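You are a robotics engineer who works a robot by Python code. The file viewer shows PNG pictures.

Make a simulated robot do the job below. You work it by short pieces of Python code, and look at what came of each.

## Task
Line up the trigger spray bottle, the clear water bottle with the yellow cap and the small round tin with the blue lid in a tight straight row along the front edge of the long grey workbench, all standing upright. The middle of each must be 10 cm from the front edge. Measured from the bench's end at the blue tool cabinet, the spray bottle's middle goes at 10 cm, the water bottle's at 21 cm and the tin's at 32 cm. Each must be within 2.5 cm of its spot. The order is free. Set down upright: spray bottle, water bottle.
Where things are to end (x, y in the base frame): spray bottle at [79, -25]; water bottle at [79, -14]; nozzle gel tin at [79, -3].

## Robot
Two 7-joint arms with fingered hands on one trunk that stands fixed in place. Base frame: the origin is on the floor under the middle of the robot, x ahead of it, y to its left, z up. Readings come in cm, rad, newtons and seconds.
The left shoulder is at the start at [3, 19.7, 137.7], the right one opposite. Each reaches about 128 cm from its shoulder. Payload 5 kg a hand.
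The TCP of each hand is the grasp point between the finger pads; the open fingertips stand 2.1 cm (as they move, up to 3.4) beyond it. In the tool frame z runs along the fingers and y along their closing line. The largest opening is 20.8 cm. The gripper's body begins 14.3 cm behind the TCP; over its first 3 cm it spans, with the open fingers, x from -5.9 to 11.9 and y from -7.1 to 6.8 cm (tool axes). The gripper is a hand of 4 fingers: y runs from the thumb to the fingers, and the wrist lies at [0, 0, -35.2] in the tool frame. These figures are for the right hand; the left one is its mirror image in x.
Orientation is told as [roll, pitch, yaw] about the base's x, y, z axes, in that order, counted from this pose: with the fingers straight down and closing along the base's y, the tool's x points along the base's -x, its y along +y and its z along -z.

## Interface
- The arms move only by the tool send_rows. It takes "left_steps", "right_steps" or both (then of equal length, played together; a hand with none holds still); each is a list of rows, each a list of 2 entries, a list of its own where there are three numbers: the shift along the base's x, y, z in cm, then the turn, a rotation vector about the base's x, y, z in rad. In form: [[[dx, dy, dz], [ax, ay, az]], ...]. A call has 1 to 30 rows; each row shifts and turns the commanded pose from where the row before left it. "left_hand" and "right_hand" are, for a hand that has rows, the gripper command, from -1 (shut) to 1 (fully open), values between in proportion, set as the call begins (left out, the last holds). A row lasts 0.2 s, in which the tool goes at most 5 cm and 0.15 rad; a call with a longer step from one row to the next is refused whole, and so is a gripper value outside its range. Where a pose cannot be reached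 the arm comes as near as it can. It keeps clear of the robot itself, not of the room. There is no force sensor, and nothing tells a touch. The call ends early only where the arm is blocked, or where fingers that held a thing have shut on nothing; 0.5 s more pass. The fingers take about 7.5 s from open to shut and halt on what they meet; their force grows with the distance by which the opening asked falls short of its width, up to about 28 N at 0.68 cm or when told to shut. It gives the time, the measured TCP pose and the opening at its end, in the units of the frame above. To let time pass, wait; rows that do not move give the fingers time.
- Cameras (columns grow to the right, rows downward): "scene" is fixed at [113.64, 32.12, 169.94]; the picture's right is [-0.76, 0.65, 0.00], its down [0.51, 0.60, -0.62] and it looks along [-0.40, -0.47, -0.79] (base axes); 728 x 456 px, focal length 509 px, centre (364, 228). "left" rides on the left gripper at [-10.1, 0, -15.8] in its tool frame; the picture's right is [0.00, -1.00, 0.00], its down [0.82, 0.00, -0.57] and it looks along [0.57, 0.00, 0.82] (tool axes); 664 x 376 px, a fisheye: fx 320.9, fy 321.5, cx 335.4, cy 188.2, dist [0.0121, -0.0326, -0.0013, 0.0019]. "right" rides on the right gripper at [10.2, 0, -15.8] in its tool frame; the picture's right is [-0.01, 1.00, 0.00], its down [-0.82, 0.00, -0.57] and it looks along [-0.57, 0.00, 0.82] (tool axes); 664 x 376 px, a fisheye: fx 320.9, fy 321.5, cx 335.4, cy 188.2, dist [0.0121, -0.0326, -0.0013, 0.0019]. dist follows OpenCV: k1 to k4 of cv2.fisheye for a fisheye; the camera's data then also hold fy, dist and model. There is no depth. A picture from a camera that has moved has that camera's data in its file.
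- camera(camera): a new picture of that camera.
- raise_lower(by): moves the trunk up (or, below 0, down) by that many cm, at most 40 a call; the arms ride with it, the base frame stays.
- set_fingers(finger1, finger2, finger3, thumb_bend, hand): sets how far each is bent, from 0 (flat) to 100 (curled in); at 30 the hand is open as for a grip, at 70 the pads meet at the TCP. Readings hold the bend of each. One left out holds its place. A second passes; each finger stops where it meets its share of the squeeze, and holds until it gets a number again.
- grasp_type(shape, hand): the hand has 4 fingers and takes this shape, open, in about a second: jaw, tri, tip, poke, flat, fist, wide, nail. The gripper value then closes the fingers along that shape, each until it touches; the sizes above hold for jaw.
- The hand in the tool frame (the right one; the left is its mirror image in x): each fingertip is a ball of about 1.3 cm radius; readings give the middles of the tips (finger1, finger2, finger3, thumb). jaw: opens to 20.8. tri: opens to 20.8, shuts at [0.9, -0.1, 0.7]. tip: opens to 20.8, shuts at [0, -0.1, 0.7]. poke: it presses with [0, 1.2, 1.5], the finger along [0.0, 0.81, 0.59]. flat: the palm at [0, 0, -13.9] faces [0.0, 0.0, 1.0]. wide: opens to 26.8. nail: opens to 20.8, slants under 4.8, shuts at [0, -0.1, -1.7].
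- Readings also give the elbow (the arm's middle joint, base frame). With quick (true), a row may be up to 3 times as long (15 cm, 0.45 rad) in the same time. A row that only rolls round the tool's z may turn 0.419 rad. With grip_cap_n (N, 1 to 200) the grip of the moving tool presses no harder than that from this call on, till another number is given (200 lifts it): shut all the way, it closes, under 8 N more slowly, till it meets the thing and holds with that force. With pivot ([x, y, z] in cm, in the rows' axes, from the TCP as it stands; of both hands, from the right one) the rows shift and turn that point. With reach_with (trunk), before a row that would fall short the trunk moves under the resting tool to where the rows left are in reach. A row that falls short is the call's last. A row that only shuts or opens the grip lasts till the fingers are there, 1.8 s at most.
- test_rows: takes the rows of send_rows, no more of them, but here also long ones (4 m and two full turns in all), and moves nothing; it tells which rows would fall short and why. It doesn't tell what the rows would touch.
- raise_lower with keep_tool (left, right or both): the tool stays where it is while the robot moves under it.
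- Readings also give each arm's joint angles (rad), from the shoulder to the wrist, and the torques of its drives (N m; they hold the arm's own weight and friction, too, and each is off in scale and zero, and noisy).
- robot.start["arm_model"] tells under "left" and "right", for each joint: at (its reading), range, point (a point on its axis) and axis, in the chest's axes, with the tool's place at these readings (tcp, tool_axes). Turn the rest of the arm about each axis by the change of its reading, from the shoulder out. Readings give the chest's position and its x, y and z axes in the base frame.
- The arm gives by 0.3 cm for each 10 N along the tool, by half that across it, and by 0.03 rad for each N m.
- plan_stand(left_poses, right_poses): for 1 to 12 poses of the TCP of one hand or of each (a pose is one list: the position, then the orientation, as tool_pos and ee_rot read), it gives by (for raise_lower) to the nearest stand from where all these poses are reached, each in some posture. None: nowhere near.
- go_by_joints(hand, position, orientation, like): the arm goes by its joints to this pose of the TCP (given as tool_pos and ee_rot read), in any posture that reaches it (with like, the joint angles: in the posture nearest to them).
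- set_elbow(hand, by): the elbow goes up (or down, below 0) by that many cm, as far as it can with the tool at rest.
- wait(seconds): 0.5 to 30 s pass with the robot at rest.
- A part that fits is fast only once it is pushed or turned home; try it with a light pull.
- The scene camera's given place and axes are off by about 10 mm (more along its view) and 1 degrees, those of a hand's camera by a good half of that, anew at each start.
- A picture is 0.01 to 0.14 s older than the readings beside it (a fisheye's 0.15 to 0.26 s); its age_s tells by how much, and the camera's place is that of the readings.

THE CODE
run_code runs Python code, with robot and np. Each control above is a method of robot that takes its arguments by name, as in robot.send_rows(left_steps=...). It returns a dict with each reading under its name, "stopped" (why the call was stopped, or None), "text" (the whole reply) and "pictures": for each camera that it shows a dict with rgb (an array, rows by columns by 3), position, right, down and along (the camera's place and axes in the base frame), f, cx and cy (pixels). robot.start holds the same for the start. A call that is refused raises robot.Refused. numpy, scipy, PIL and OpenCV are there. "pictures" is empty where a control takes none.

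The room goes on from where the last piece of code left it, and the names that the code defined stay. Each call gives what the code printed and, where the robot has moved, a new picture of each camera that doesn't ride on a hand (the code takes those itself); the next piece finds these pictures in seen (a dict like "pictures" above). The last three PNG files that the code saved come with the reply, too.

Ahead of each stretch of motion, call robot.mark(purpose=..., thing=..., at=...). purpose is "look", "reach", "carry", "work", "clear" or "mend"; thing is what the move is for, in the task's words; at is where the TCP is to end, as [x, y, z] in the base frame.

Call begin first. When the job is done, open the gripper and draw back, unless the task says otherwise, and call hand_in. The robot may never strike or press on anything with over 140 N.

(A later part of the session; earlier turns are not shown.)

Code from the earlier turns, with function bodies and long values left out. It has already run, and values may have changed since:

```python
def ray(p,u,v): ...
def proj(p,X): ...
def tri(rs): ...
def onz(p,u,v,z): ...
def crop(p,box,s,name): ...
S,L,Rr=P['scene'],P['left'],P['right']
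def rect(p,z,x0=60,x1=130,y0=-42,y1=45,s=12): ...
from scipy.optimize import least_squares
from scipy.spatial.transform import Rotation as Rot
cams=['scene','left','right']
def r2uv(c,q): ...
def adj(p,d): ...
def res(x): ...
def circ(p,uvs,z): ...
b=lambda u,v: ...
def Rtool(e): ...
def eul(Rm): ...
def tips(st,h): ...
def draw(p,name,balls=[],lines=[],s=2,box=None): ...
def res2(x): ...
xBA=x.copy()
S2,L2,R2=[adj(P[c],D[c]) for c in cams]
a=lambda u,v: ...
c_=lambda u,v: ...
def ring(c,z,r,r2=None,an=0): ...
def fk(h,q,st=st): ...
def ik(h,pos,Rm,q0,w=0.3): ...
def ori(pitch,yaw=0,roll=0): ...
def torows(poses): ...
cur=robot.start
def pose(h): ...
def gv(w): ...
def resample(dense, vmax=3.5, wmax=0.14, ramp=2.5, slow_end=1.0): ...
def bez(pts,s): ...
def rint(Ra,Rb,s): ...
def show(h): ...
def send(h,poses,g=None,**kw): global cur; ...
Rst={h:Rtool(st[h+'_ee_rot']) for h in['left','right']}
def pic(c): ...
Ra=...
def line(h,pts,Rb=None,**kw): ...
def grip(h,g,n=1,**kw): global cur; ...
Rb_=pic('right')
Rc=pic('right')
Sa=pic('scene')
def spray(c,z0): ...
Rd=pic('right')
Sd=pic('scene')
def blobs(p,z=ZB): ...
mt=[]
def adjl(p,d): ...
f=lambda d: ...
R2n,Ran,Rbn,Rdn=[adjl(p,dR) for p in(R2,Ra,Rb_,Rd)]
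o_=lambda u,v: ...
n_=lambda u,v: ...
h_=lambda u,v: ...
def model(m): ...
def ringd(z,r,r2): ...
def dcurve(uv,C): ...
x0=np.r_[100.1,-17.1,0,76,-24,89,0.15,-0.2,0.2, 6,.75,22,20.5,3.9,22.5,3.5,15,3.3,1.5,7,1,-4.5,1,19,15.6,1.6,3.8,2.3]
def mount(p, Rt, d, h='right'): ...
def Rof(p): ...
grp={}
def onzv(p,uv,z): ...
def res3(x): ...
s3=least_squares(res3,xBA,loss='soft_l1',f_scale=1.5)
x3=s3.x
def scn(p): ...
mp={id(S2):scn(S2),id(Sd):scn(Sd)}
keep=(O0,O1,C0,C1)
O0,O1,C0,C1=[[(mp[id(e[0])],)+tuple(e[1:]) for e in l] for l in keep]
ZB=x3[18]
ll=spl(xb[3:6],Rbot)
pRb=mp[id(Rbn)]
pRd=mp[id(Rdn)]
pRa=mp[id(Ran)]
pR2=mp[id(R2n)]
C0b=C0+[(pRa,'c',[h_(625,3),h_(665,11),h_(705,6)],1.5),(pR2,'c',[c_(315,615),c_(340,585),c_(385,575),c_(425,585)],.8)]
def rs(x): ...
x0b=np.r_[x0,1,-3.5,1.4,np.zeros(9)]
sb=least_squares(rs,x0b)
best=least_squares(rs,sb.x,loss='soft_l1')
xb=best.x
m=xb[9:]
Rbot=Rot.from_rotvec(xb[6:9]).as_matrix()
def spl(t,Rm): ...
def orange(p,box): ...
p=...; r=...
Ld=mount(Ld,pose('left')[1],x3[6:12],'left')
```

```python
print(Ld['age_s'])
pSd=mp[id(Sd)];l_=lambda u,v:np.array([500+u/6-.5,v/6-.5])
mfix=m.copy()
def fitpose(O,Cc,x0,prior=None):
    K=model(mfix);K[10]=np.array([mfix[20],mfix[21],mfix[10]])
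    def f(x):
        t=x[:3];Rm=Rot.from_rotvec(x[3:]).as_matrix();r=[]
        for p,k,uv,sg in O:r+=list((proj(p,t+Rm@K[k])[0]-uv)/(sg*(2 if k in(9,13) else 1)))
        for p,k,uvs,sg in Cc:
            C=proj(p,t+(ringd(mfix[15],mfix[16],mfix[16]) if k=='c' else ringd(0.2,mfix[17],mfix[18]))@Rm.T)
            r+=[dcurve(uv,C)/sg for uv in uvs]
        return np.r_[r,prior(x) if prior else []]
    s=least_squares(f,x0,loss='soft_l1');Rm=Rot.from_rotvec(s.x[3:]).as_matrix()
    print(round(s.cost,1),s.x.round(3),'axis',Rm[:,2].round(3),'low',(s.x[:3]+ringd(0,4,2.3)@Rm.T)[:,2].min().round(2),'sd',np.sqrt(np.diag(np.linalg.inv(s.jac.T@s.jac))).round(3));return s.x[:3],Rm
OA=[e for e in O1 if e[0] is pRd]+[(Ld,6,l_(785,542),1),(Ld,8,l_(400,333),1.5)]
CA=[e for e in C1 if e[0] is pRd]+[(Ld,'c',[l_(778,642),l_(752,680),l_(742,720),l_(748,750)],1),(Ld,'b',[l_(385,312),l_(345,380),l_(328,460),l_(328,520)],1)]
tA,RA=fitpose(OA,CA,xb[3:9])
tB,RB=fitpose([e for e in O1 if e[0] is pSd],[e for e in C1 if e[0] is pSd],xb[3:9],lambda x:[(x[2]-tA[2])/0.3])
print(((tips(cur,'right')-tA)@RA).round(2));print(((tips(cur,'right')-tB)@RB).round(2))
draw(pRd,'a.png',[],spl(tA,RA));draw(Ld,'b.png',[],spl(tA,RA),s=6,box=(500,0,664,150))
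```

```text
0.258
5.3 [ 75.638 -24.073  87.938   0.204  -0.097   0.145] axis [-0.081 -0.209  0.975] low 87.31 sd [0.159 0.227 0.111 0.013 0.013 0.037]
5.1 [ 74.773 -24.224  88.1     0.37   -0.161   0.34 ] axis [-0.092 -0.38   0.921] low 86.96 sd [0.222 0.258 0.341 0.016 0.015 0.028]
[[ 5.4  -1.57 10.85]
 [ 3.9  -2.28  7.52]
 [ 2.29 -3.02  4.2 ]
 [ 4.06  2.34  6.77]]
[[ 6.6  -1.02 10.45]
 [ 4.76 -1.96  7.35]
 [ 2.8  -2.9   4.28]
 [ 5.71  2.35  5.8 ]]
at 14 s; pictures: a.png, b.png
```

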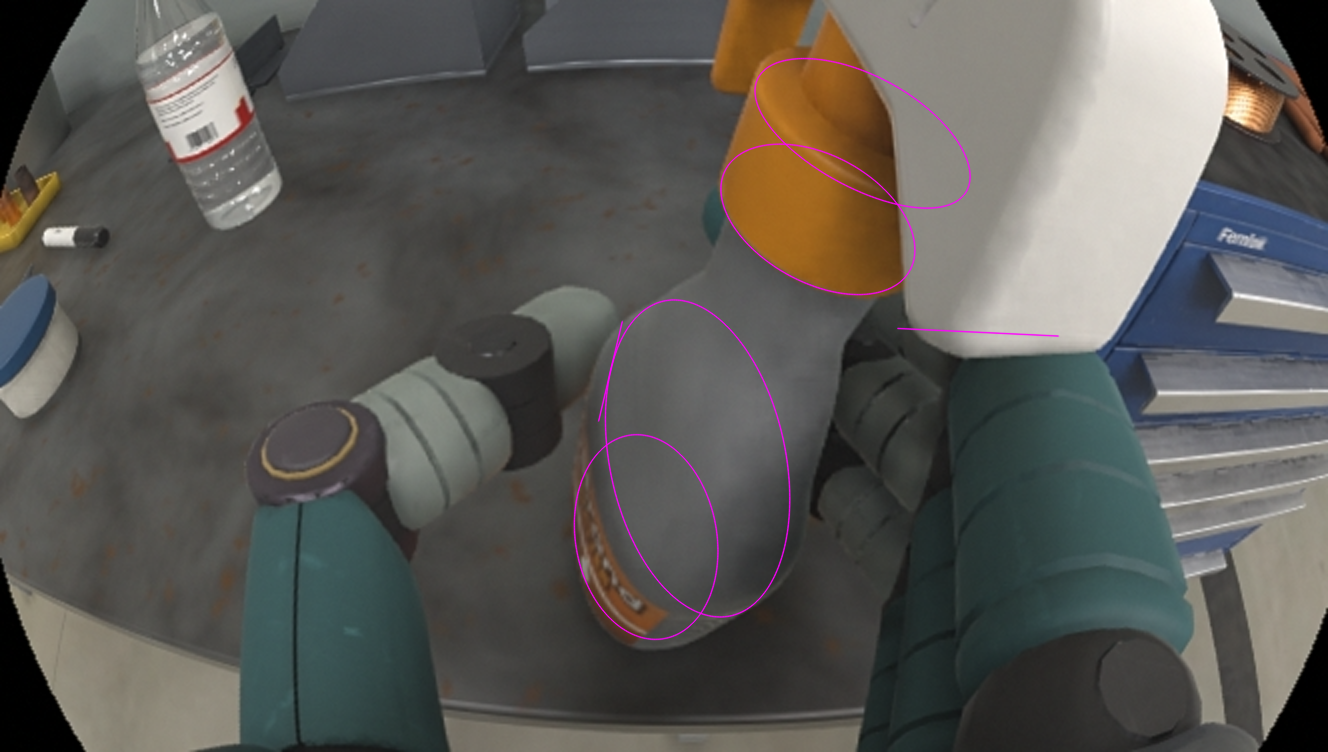

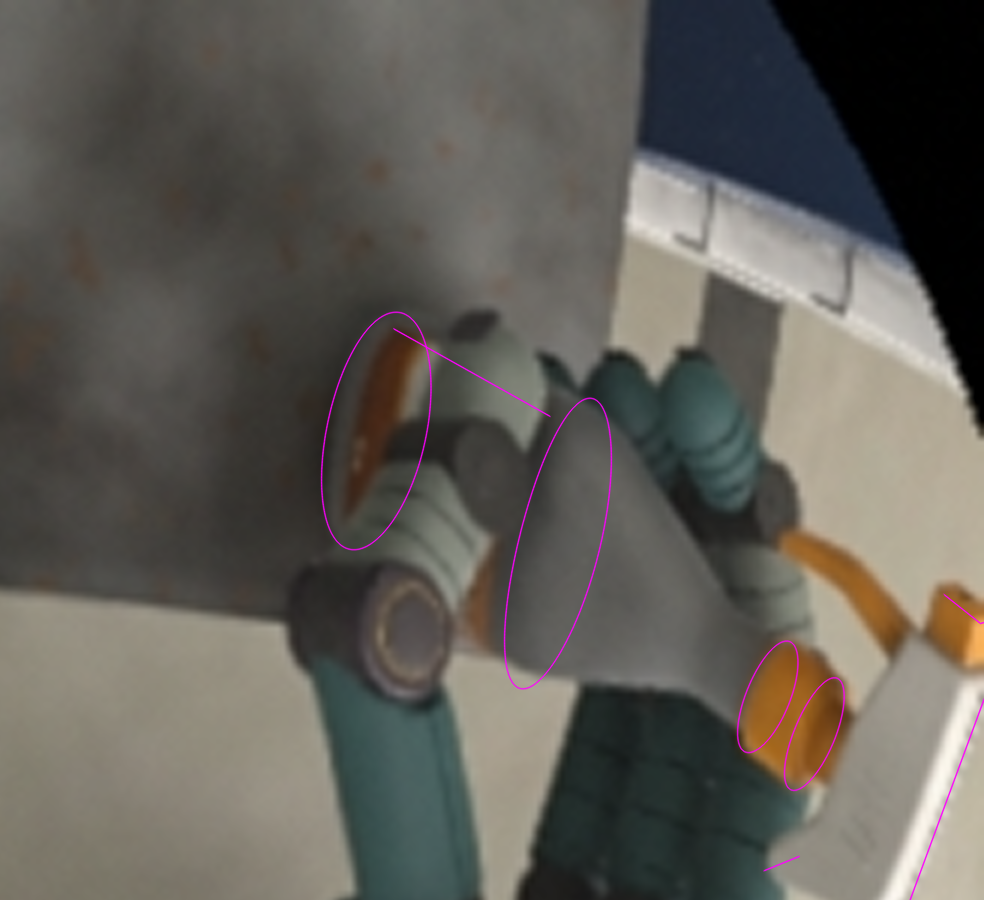

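```python
D={c:x3[6*j:6*j+6].copy() for j,c in enumerate(cams)}
robot.mark(purpose='mend',thing='spray bottle',at=cur['right_tool_pos'])
grip('right',gv(3.1),2)
Re,Se,Le=pic('right'),pic('scene'),pic('left')
draw(Re,'a.png');crop(Se,(270,85,380,235),8,'b.png');crop(Le,(500,0,664,170),6,'c.png')
```

```text
stopped None t 14.7
tool_pos [78.72, -24.89, 95.38]
ee_rot [-0.019, 1.251, 3.129]
width 3.04
bend [64.0, 64.0, 64.0, 64.0]
fingertips [[3.71, 2.74, 0.92], [-0.04, 2.88, 0.79], [-3.63, 2.77, 0.81], [0.03, -3.06, 0.6]]
joint angles [-0.037, 1.19, -0.405, 2.131, -0.126, -1.449, 1.58]
joint torques [-15.37, -31.36, 0.91, -5.81, -0.2, -6.59, -0.12]
elbow [49.01, -24.36, 150.92]
at 15 s; pictures: scene, a.png, b.png, c.png
```

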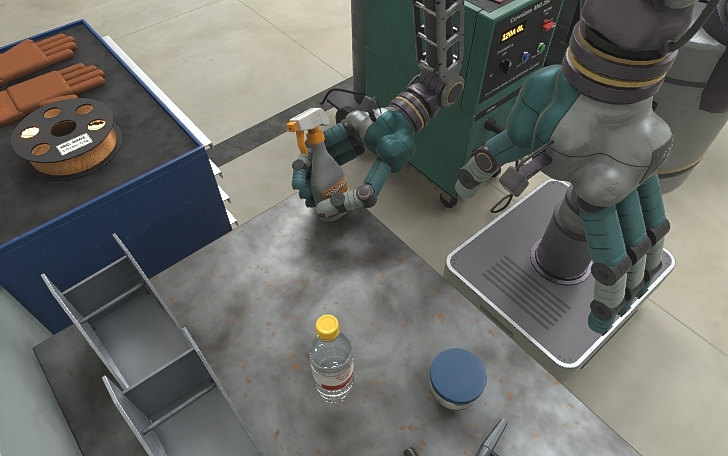

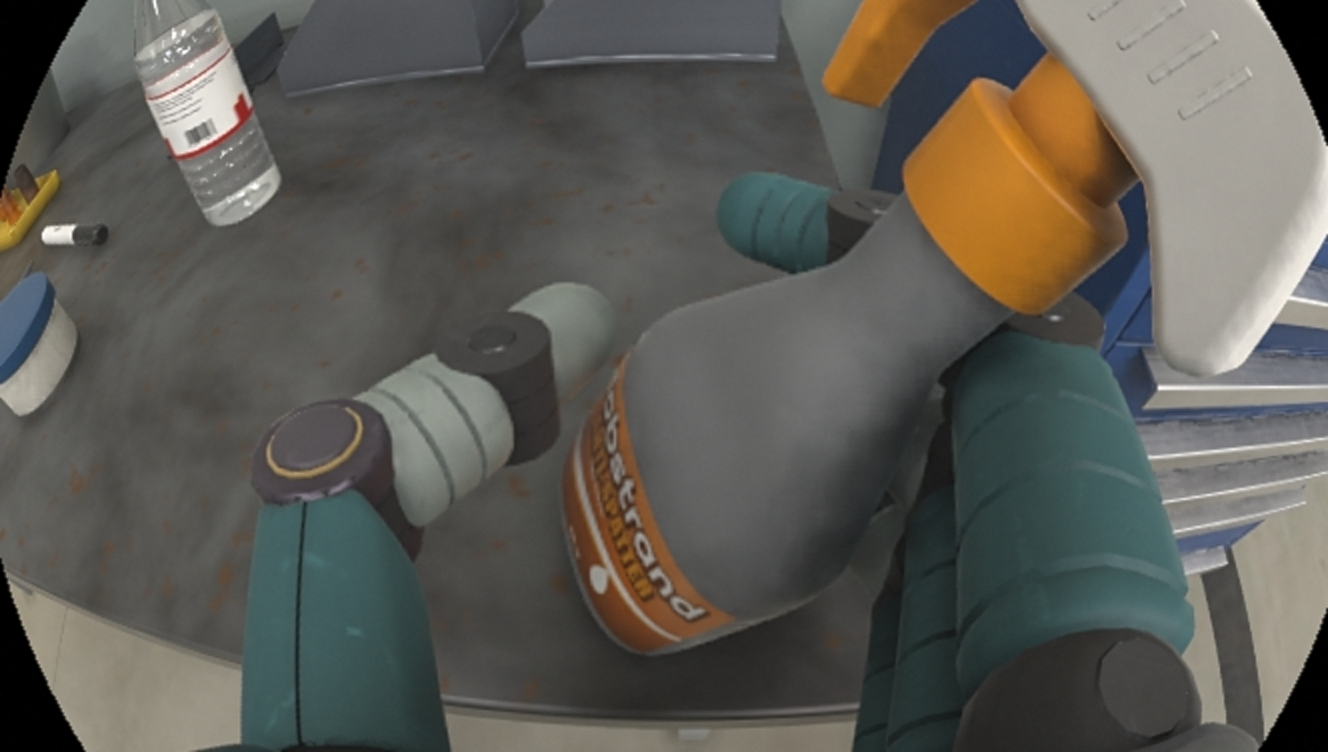

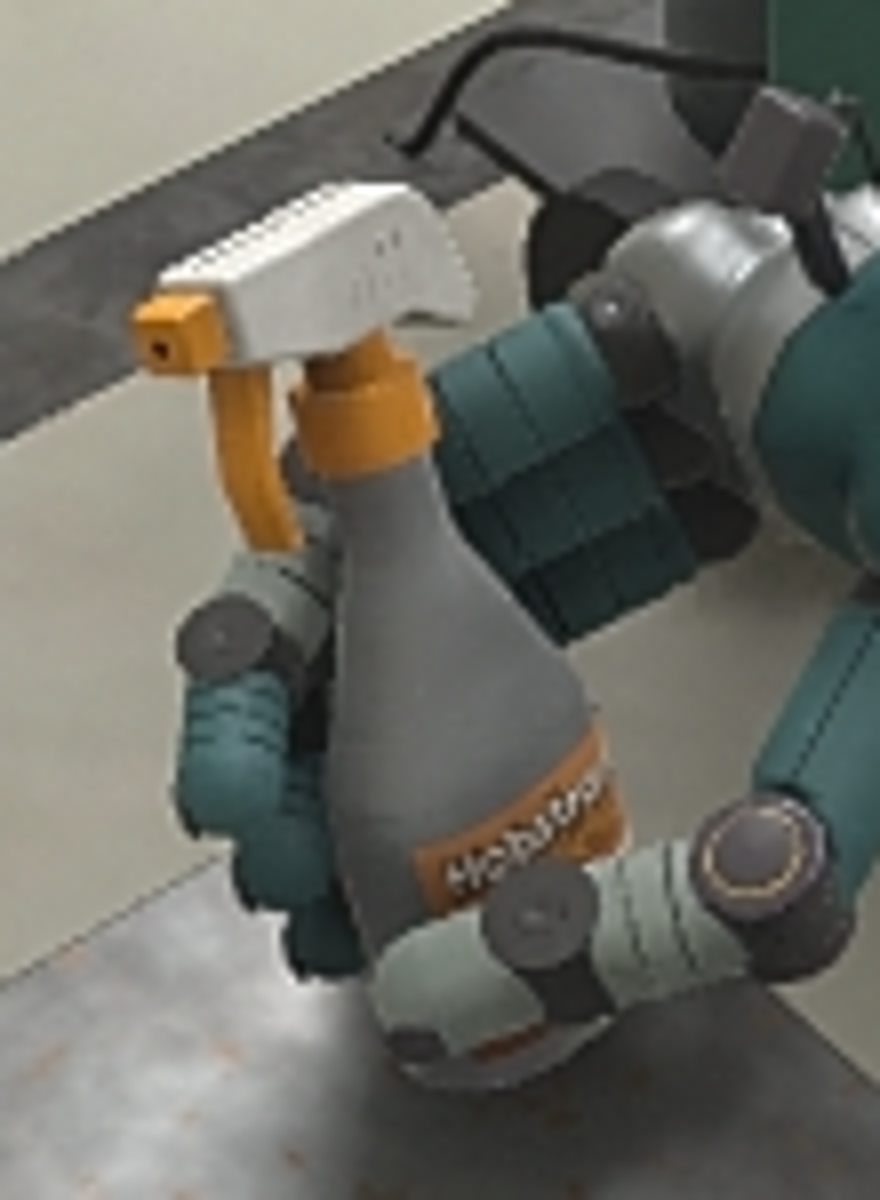

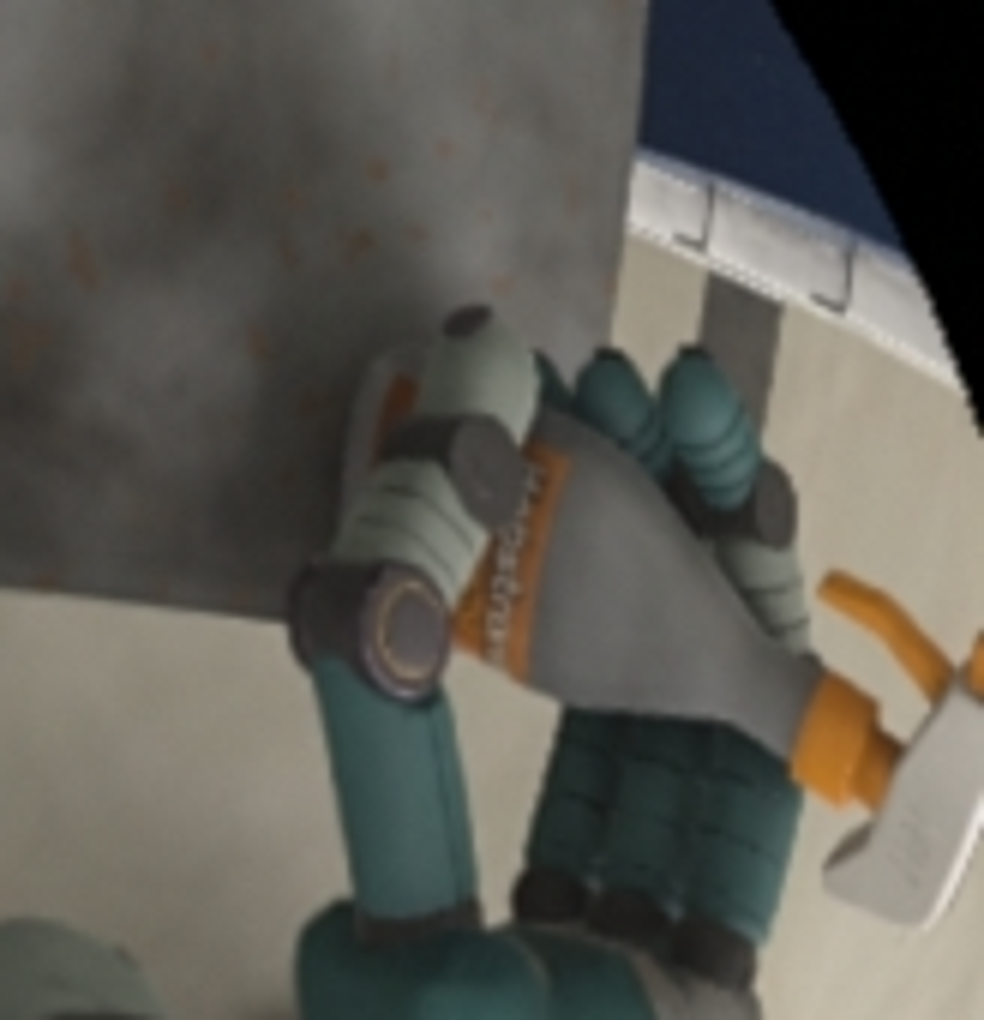

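```python
e_=lambda u,v:np.array([270+u/8-.5,85+v/8-.5])
OE=[(Se,1,e_(187,325),.7),(Se,2,e_(130,310),.7),(Se,3,e_(190,377),.7),(Se,6,e_(278,550),.7),(Se,7,e_(414,852),.7),(Se,8,e_(472,1066),.7),(Se,9,e_(475,315),1),(Re,10,h_(738,622),2),(Re,6,h_(852,96),5),(Re,9,h_(1175,368),8),(Le,6,l_(822,588),1),(Le,7,l_(573,457),1),(Le,10,l_(527,686),1),(Le,8,l_(396,374),1.2),(Le,9,l_(824,890),1)]
CE=[(Re,'c',[h_(*q) for q in[(903,170),(915,215),(960,270),(1020,312)]],3),(Se,'c',[e_(*q) for q in[(303,462),(350,480),(400,466),(436,440)]],.8),(Se,'b',[e_(*q) for q in[(420,1083),(480,1090),(540,1070),(600,1030)]],1),(Le,'c',[l_(825,672),l_(802,715),l_(792,765)],1),(Le,'b',[l_(385,350),l_(355,410),l_(342,480)],1)]
tE,RE=fitpose(OE,CE,np.r_[tB,0.37,-.16,.34]);print(RE.round(3))
print(((tips(cur,'right')-tE)@RE).round(2))
draw(Re,'a.png',[],spl(tE,RE))
pt,Rt=pose('right')
for nm,rr in [('f1 dip',[ray(Se,*e_(222,638)),ray(Re,*h_(880,208)),ray(Le,*l_(773,505))]),('f1 pip',[ray(Re,*h_(1050,315)),ray(Se,*e_(325,465))]),('f1 mcp',[ray(Se,*e_(612,305)),ray(Le,*l_(752,975))]),('th ip',[ray(Se,*e_(540,915)),ray(Re,*h_(492,340)),ray(Le,*l_(490,470))]),('th mp',[ray(Se,*e_(758,853)),ray(Re,*h_(315,440)),ray(Le,*l_(412,628))])]:
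    X,e=tri(rr);print(nm,X,e,'tool',((X-pt)@Rt).round(1),'bottle',((X-tE)@RE).round(1))
```

```text
15.3 [ 75.142 -23.632  88.829   0.387  -0.13    0.299] axis [-0.068 -0.389  0.918] low 87.74 sd [0.118 0.175 0.102 0.011 0.01  0.023]
[[ 0.948 -0.311 -0.068]
 [ 0.261  0.883 -0.389]
 [ 0.181  0.351  0.918]]
[[ 6.07 -1.86 10.15]
 [ 4.16 -2.8   7.05]
 [ 2.52 -3.54  3.94]
 [ 5.56  2.56  4.9 ]]
f1 dip [ 78.84 -30.2  100.27] [0.18, 0.08, 0.11] tool [ 4.7  5.3 -1.5] bottle [ 3.9 -2.9 12.8]
f1 pip [ 74.03 -32.38 101.76] [0.04, 0.04] tool [ 4.6  7.4 -6.5] bottle [-1.  -2.8 15.4]
f1 mcp [ 66.87 -29.68 104.84] [0.06, 0.06] tool [  5.3   4.7 -14.3] bottle [-6.5  2.9 17.6]
th ip [ 76.95 -20.32  97.42] [0.04, 0.08, 0.08] tool [ 1.4 -4.6 -2.3] bottle [4.1 5.4 6.5]
th mp [ 72.74 -17.25  99.13] [0.07, 0.03, 0.09] tool [ 1.6 -7.7 -6.8] bottle [ 1.3 10.   7.1]
at 15 s; pictures: a.png
```

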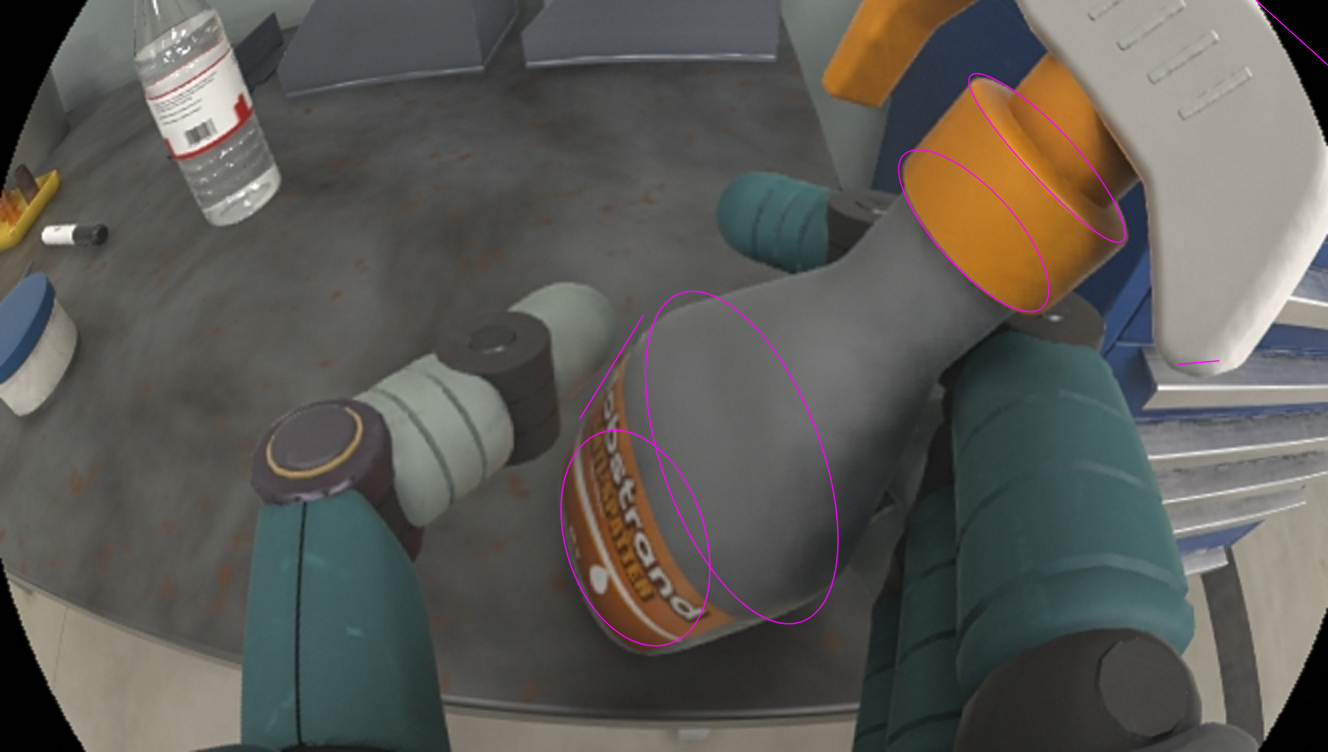

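```python
rg=tE+ringd(0,4,2.3)@RE.T;pv=rg[rg[:,2].argmin()]
ax=np.cross(RE[:,2],[0,0,1]);an=np.arcsin(np.linalg.norm(ax));ax/=np.linalg.norm(ax)
pt,Rt=pose('right')
dense=[]
for s in np.linspace(0,1,41):
    Q=Rot.from_rotvec(ax*(an-0.02)*s).as_matrix();dense.append((pv+Q@(pt-pv),Q@Rt))
ps=resample(dense,wmax=0.04)
Q=Rot.from_rotvec(ax*an).as_matrix();tU=pv+Q@(tE-pv);RU=Q@RE
print(pv,len(ps),ps[-1][0],tU,np.degrees(np.arctan2(RU[1,0],RU[0,0])))
t=robot.test_rows(right_steps=torows(ps))['text'];print(t)
if 'every row is in reach' in t:
    robot.mark(purpose='mend',thing='spray bottle',at=ps[-1][0].tolist())
    send('right',ps)
    Re,Se,Le=pic('right'),pic('scene'),pic('left')
    draw(Re,'a.png',[],spl(tU,RU));draw(Se,'b.png',[],spl(tU,RU),s=8,box=(280,105,400,245));draw(Le,'c.png',[],spl(tU,RU),s=6,box=(500,0,664,170))
```

```text
[ 73.10392426 -25.83519582  87.74286599] 13 [ 79.1941298  -22.19243064  94.09890061] [ 75.18087885 -23.41150429  87.74286599] 17.344338269710043
every row is in reach
right fingertips at the last pose, as now bent (base frame): [[81.3, -23.9, 98.2], [79.9, -25.1, 94.9], [78.5, -26.4, 91.8], [79.6, -19.6, 92.8]]
stopped None t 17.5
tool_pos [79.07, -22.31, 94.11]
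ee_rot [0.806, 1.039, -2.394]
width 3.06
bend [64.0, 64.0, 64.0, 64.0]
fingertips [[3.76, 2.92, 0.87], [-0.04, 2.88, 0.79], [-3.7, 2.88, 0.79], [0.04, -3.11, 0.61]]
joint angles [-0.236, 1.26, -0.436, 2.11, 0.185, -1.367, 1.272]
joint torques [-15.18, -29.6, -0.4, -5.08, 0.26, -6.26, -0.07]
elbow [48.86, -14.69, 151.19]
at 18 s; pictures: scene, a.png, b.png, c.png
```

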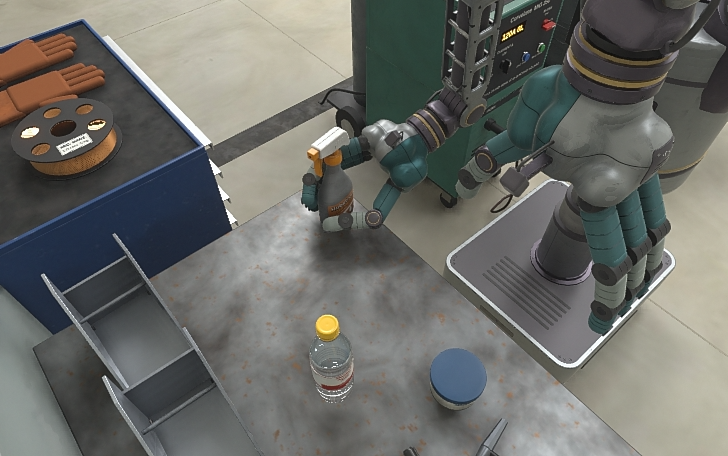

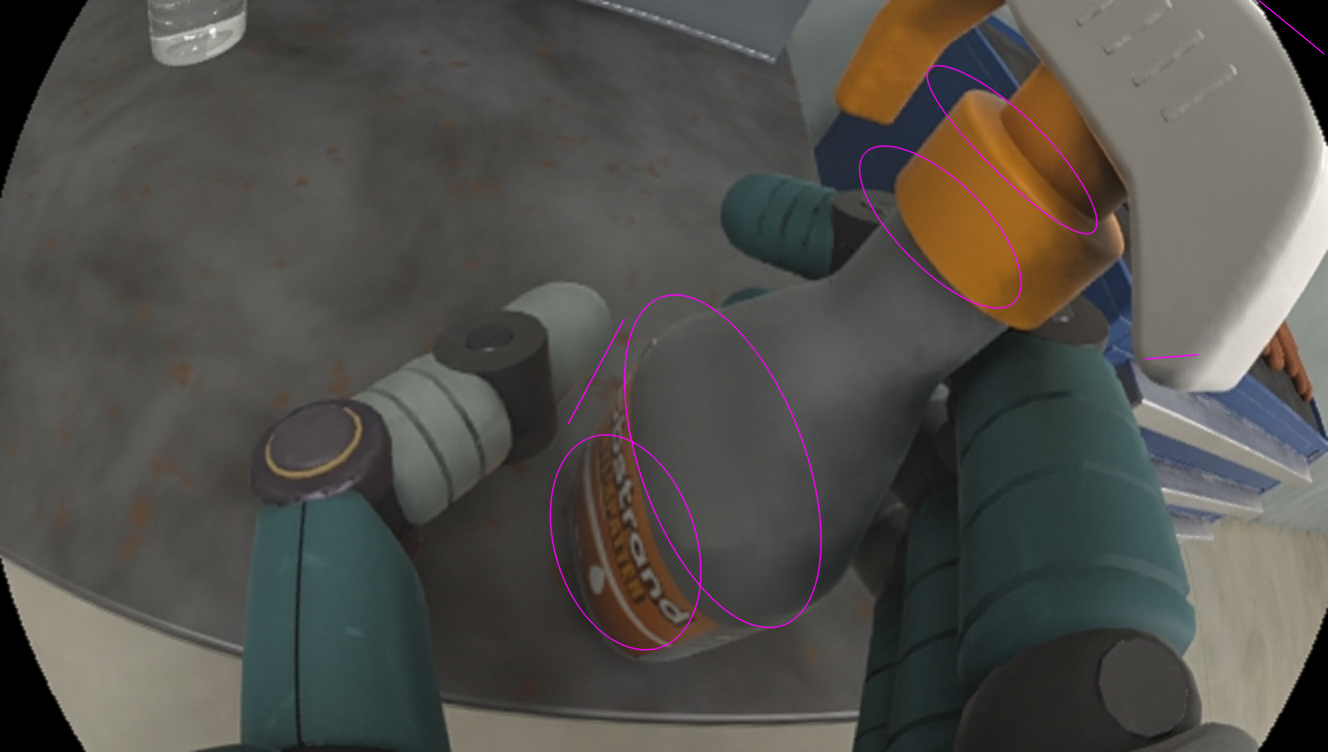

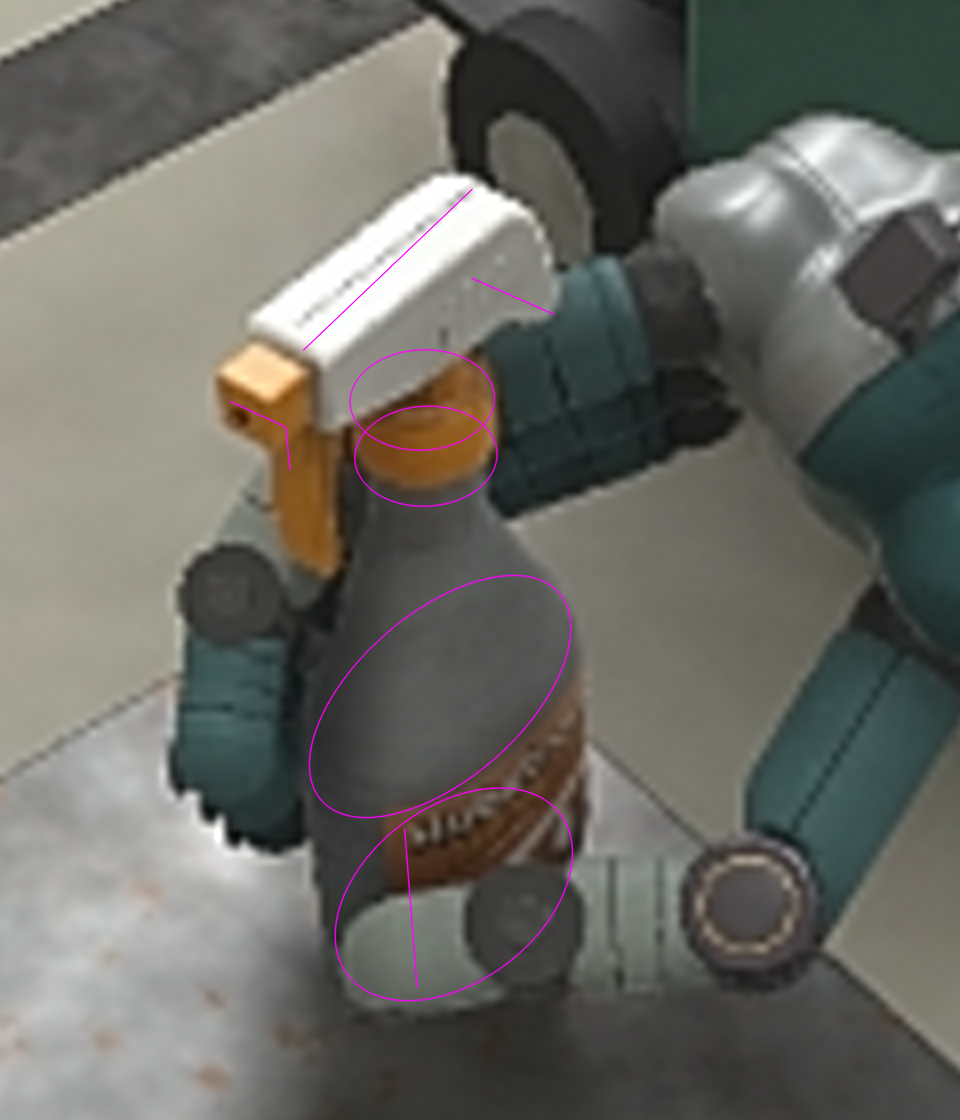

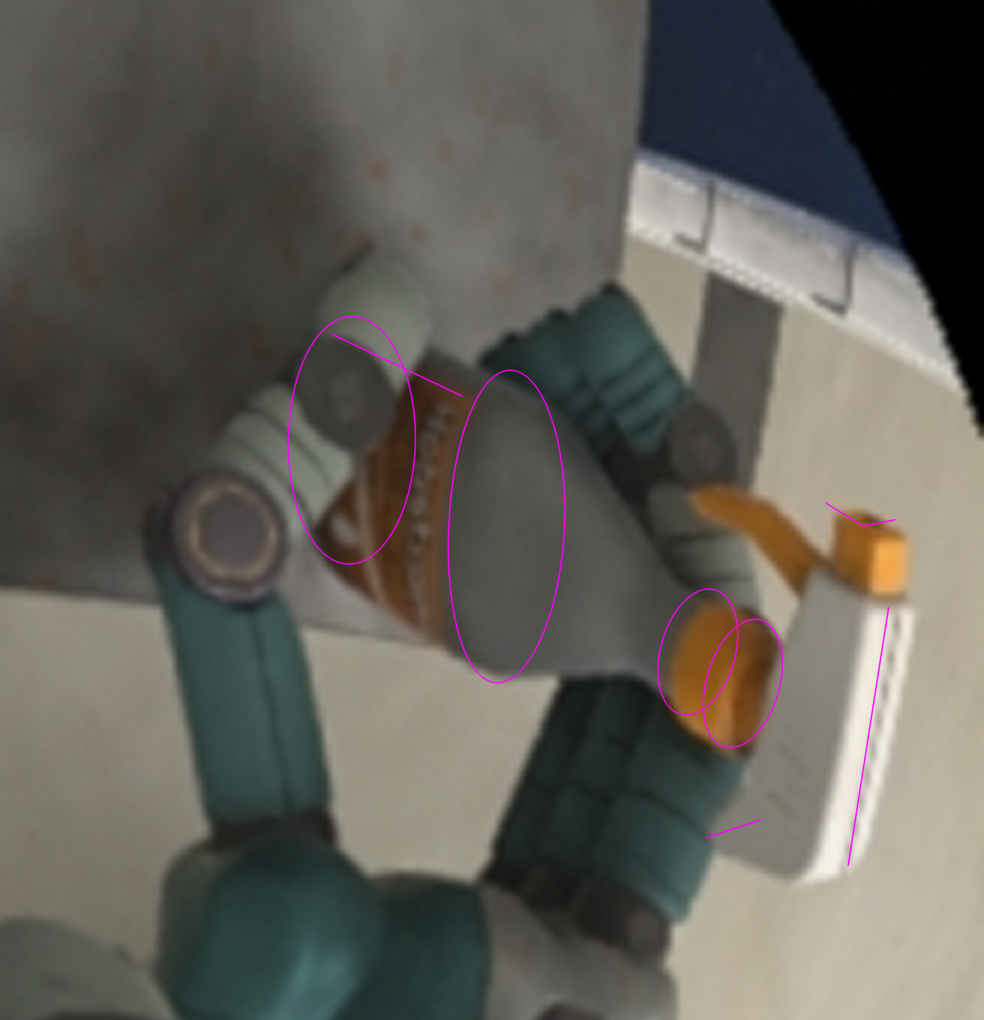

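```python
e_=lambda u,v:np.array([280+u/8-.5,105+v/8-.5])
OE=[(Se,1,e_(273,398),.7),(Se,2,e_(216,372),.7),(Se,4,e_(295,323),.7),(Se,6,e_(315,570),.8),(Se,7,e_(384,812),.8),(Re,10,h_(718,625),2),(Re,6,h_(865,117),5),(Re,9,h_(1160,385),8),(Le,6,l_(693,500),1),(Le,7,l_(468,392),1),(Le,10,l_(446,648),1),(Le,9,l_(712,848),1)]
CE=[(Re,'c',[h_(*q) for q in[(895,190),(905,230),(955,290),(1015,328)]],3),(Se,'c',[e_(*q) for q in[(358,460),(410,488),(460,478),(495,440)]],.8),(Le,'c',[l_(700,607),l_(672,660),l_(675,715)],1),(Se,'b',[e_(385,1015),e_(430,1012)],1.5)]
tU,RU=fitpose(OE,CE,np.r_[tU,0,0,.3]);print(RU.round(3))
print(((tips(cur,'right')-tU)@RU).round(2))
```

```text
14.6 [ 7.5478e+01 -2.3097e+01  8.7742e+01  4.0000e-02 -3.4000e-02  2.6900e-01] axis [-0.028 -0.044  0.999] low 87.57 sd [0.132 0.221 0.074 0.014 0.008 0.022]
[[ 0.964 -0.266 -0.028]
 [ 0.265  0.963 -0.044]
 [ 0.039  0.035  0.999]]
[[ 5.83 -1.91 10.23]
 [ 3.94 -2.84  7.07]
 [ 2.17 -3.8   4.01]
 [ 5.13  2.56  4.77]]
at 18 s; pictures: none, as the robot has not moved
```

```python
grip('right',gv(8.6),1)
Rf,Sf,Lf=pic('right'),pic('scene'),pic('left')
print(orange(Se,(300,140,350,180)),orange(Sf,(300,140,350,180)),orange(Re,(410,0,570,170)),orange(Rf,(410,0,570,170)))
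tV=np.array([75.15,-23.65,ZB]);RV=Rot.from_euler('z',15.5,degrees=True).as_matrix()
draw(Rf,'a.png',[],spl(tV,RV));draw(Sf,'b.png',[],spl(tV,RV),s=8,box=(280,105,400,245));draw(Lf,'c.png',[],spl(tV,RV),s=6,box=(500,0,664,170))
```

```text
stopped None t 18.7
tool_pos [79.03, -22.31, 94.07]
ee_rot [0.805, 1.039, -2.398]
width 8.46
bend [54.0, 54.0, 54.0, 54.0]
fingertips [[3.71, 5.43, 0.82], [-0.05, 5.48, 0.76], [-3.71, 5.64, 0.81], [0.01, -5.9, 0.65]]
joint angles [-0.236, 1.262, -0.438, 2.112, 0.183, -1.368, 1.274]
joint torques [-16.07, -30.36, -0.99, -5.85, 0.42, -6.42, -0.12]
elbow [48.86, -14.69, 151.19]
(np.float64(324.77), np.float64(160.65), 291) (np.float64(324.89), np.float64(160.66), 288) (np.float64(489.65), np.float64(83.74), 10470) (np.float64(491.72), np.float64(82.76), 10440)
at 19 s; pictures: scene, a.png, b.png, c.png
```

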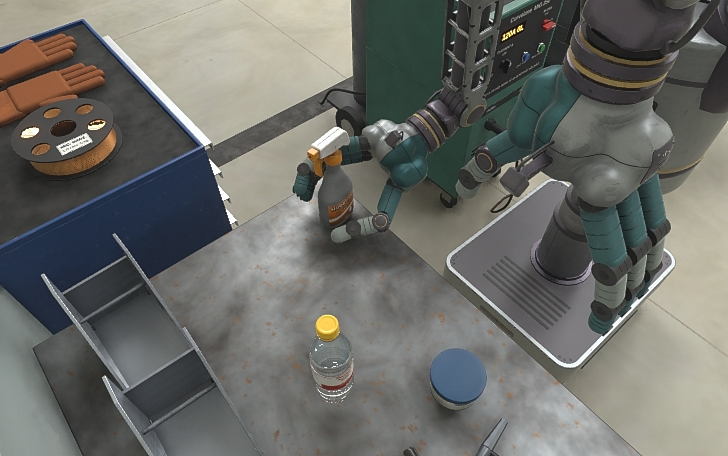

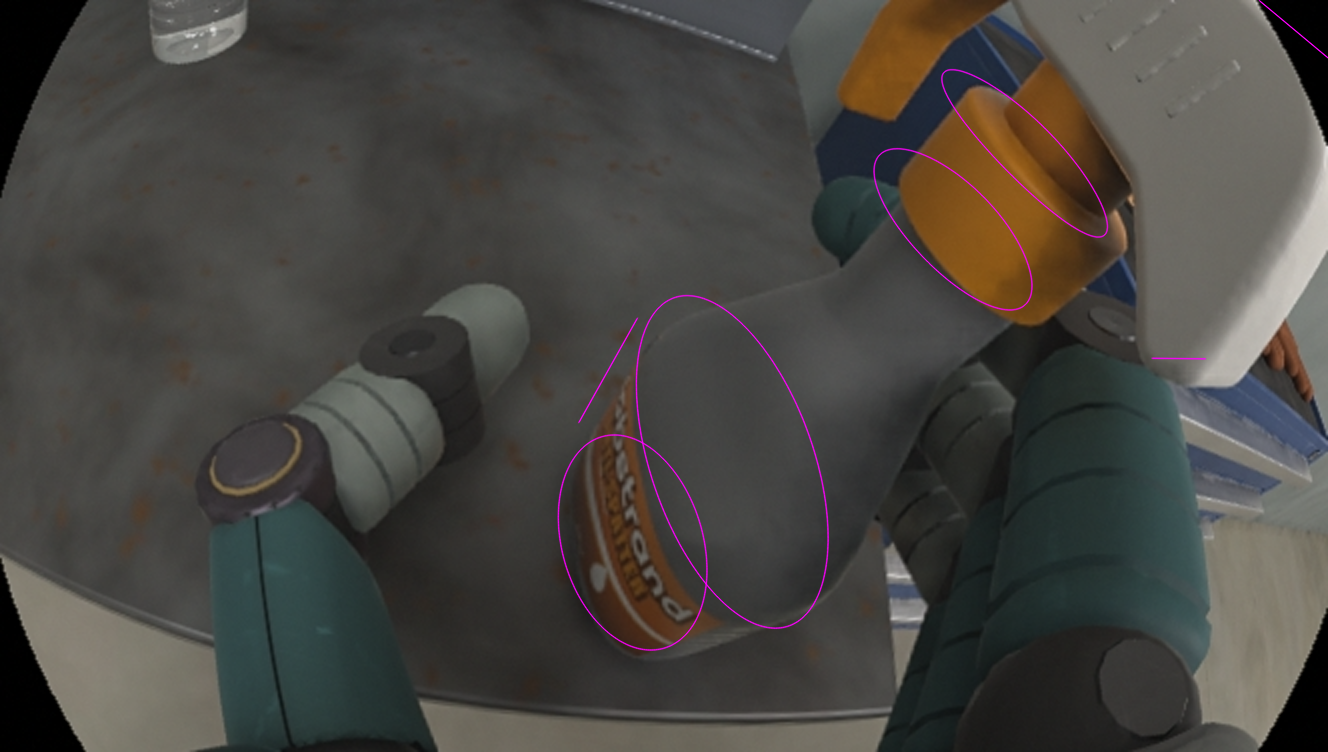

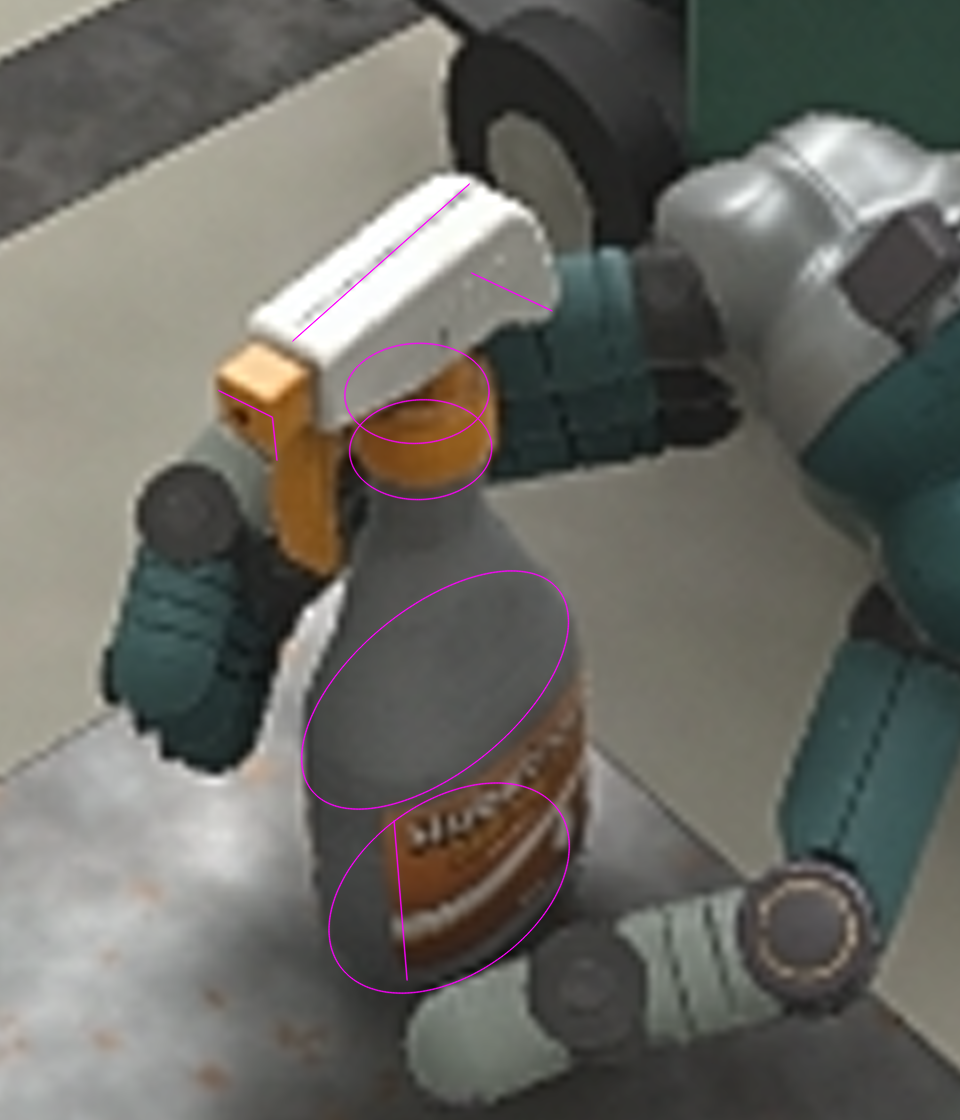

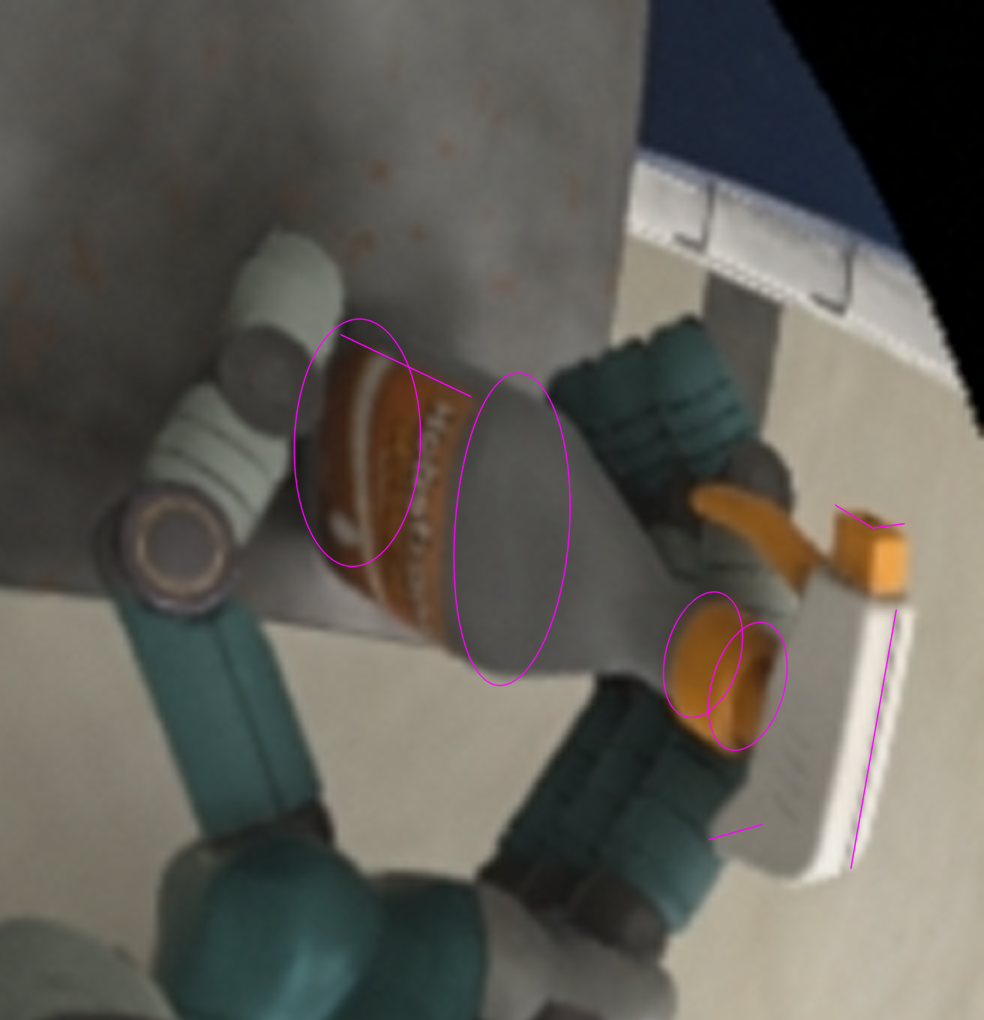

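```python
cS=np.array([74.9,-23.75]);hd=np.array([np.cos(np.radians(14)),np.sin(np.radians(14))])
Rg=ori(83,14,180);G=np.r_[cS-0.7*hd,94.2]
ps=line('right',[G],Rg,vmax=1.5,wmax=0.09)
t=robot.test_rows(right_steps=torows(ps))['text'];print(t)
ft=np.array(cur['right_fingertips'])
for p,R_ in ps[::2]:print(((p+ft@R_.T-np.r_[cS,ZB])@RV).round(1).tolist())
if 'every row is in reach' in t:
    robot.mark(purpose='mend',thing='spray bottle',at=G.tolist())
    send('right',ps,gv(7.8))
    Rf,Sf,Lf=pic('right'),pic('scene'),pic('left');tV=np.r_[cS,ZB]
    T_=tips(cur,'right');print(((T_-tV)@RV).round(2))
    draw(Rf,'a.png',T_,spl(tV,RV));draw(Sf,'b.png',T_,spl(tV,RV),s=8,box=(280,105,400,245));draw(Lf,'c.png',T_,spl(tV,RV),s=6,box=(500,0,664,170))
```

```text
every row is in reach
right fingertips at the last pose, as now bent (base frame): [[76.9, -29.0, 97.9], [76.4, -29.1, 94.2], [76.0, -29.3, 90.6], [73.5, -18.2, 94.2]]
[[5.5, -4.0, 11.2], [3.7, -4.9, 8.0], [2.0, -5.9, 4.9], [6.3, 5.4, 3.9]]
[[4.5, -4.3, 11.0], [3.0, -5.1, 7.7], [1.6, -6.0, 4.4], [5.3, 5.5, 4.4]]
[[2.8, -4.8, 10.7], [1.7, -5.3, 7.1], [0.7, -6.0, 3.7], [3.3, 5.8, 5.2]]
[[1.2, -5.2, 10.2], [0.5, -5.5, 6.6], [-0.1, -5.8, 3.0], [1.2, 5.9, 6.0]]
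[[0.4, -5.4, 10.0], [-0.1, -5.5, 6.3], [-0.5, -5.6, 2.7], [0.1, 5.9, 6.4]]
stopped None t 20.7
tool_pos [74.4, -24.04, 94.39]
ee_rot [0.014, 1.445, -2.879]
width 7.81
bend [55.0, 55.0, 55.0, 55.0]
fingertips [[3.69, 5.17, 0.76], [0.06, 5.22, 0.84], [-3.72, 5.22, 0.81], [0.01, -5.47, 0.62]]
joint angles [0.047, 1.372, -0.546, 2.054, -0.422, -1.806, 1.616]
joint torques [-14.74, -29.99, -1.33, -2.41, 0.08, -6.9, -0.25]
elbow [50.23, -25.93, 141.9]
[[ 0.54 -5.33 10.21]
 [ 0.17 -5.38  6.6 ]
 [-0.34 -5.38  2.85]
 [ 0.18  5.31  6.55]]
at 21 s; pictures: scene, a.png, b.png, c.png
```

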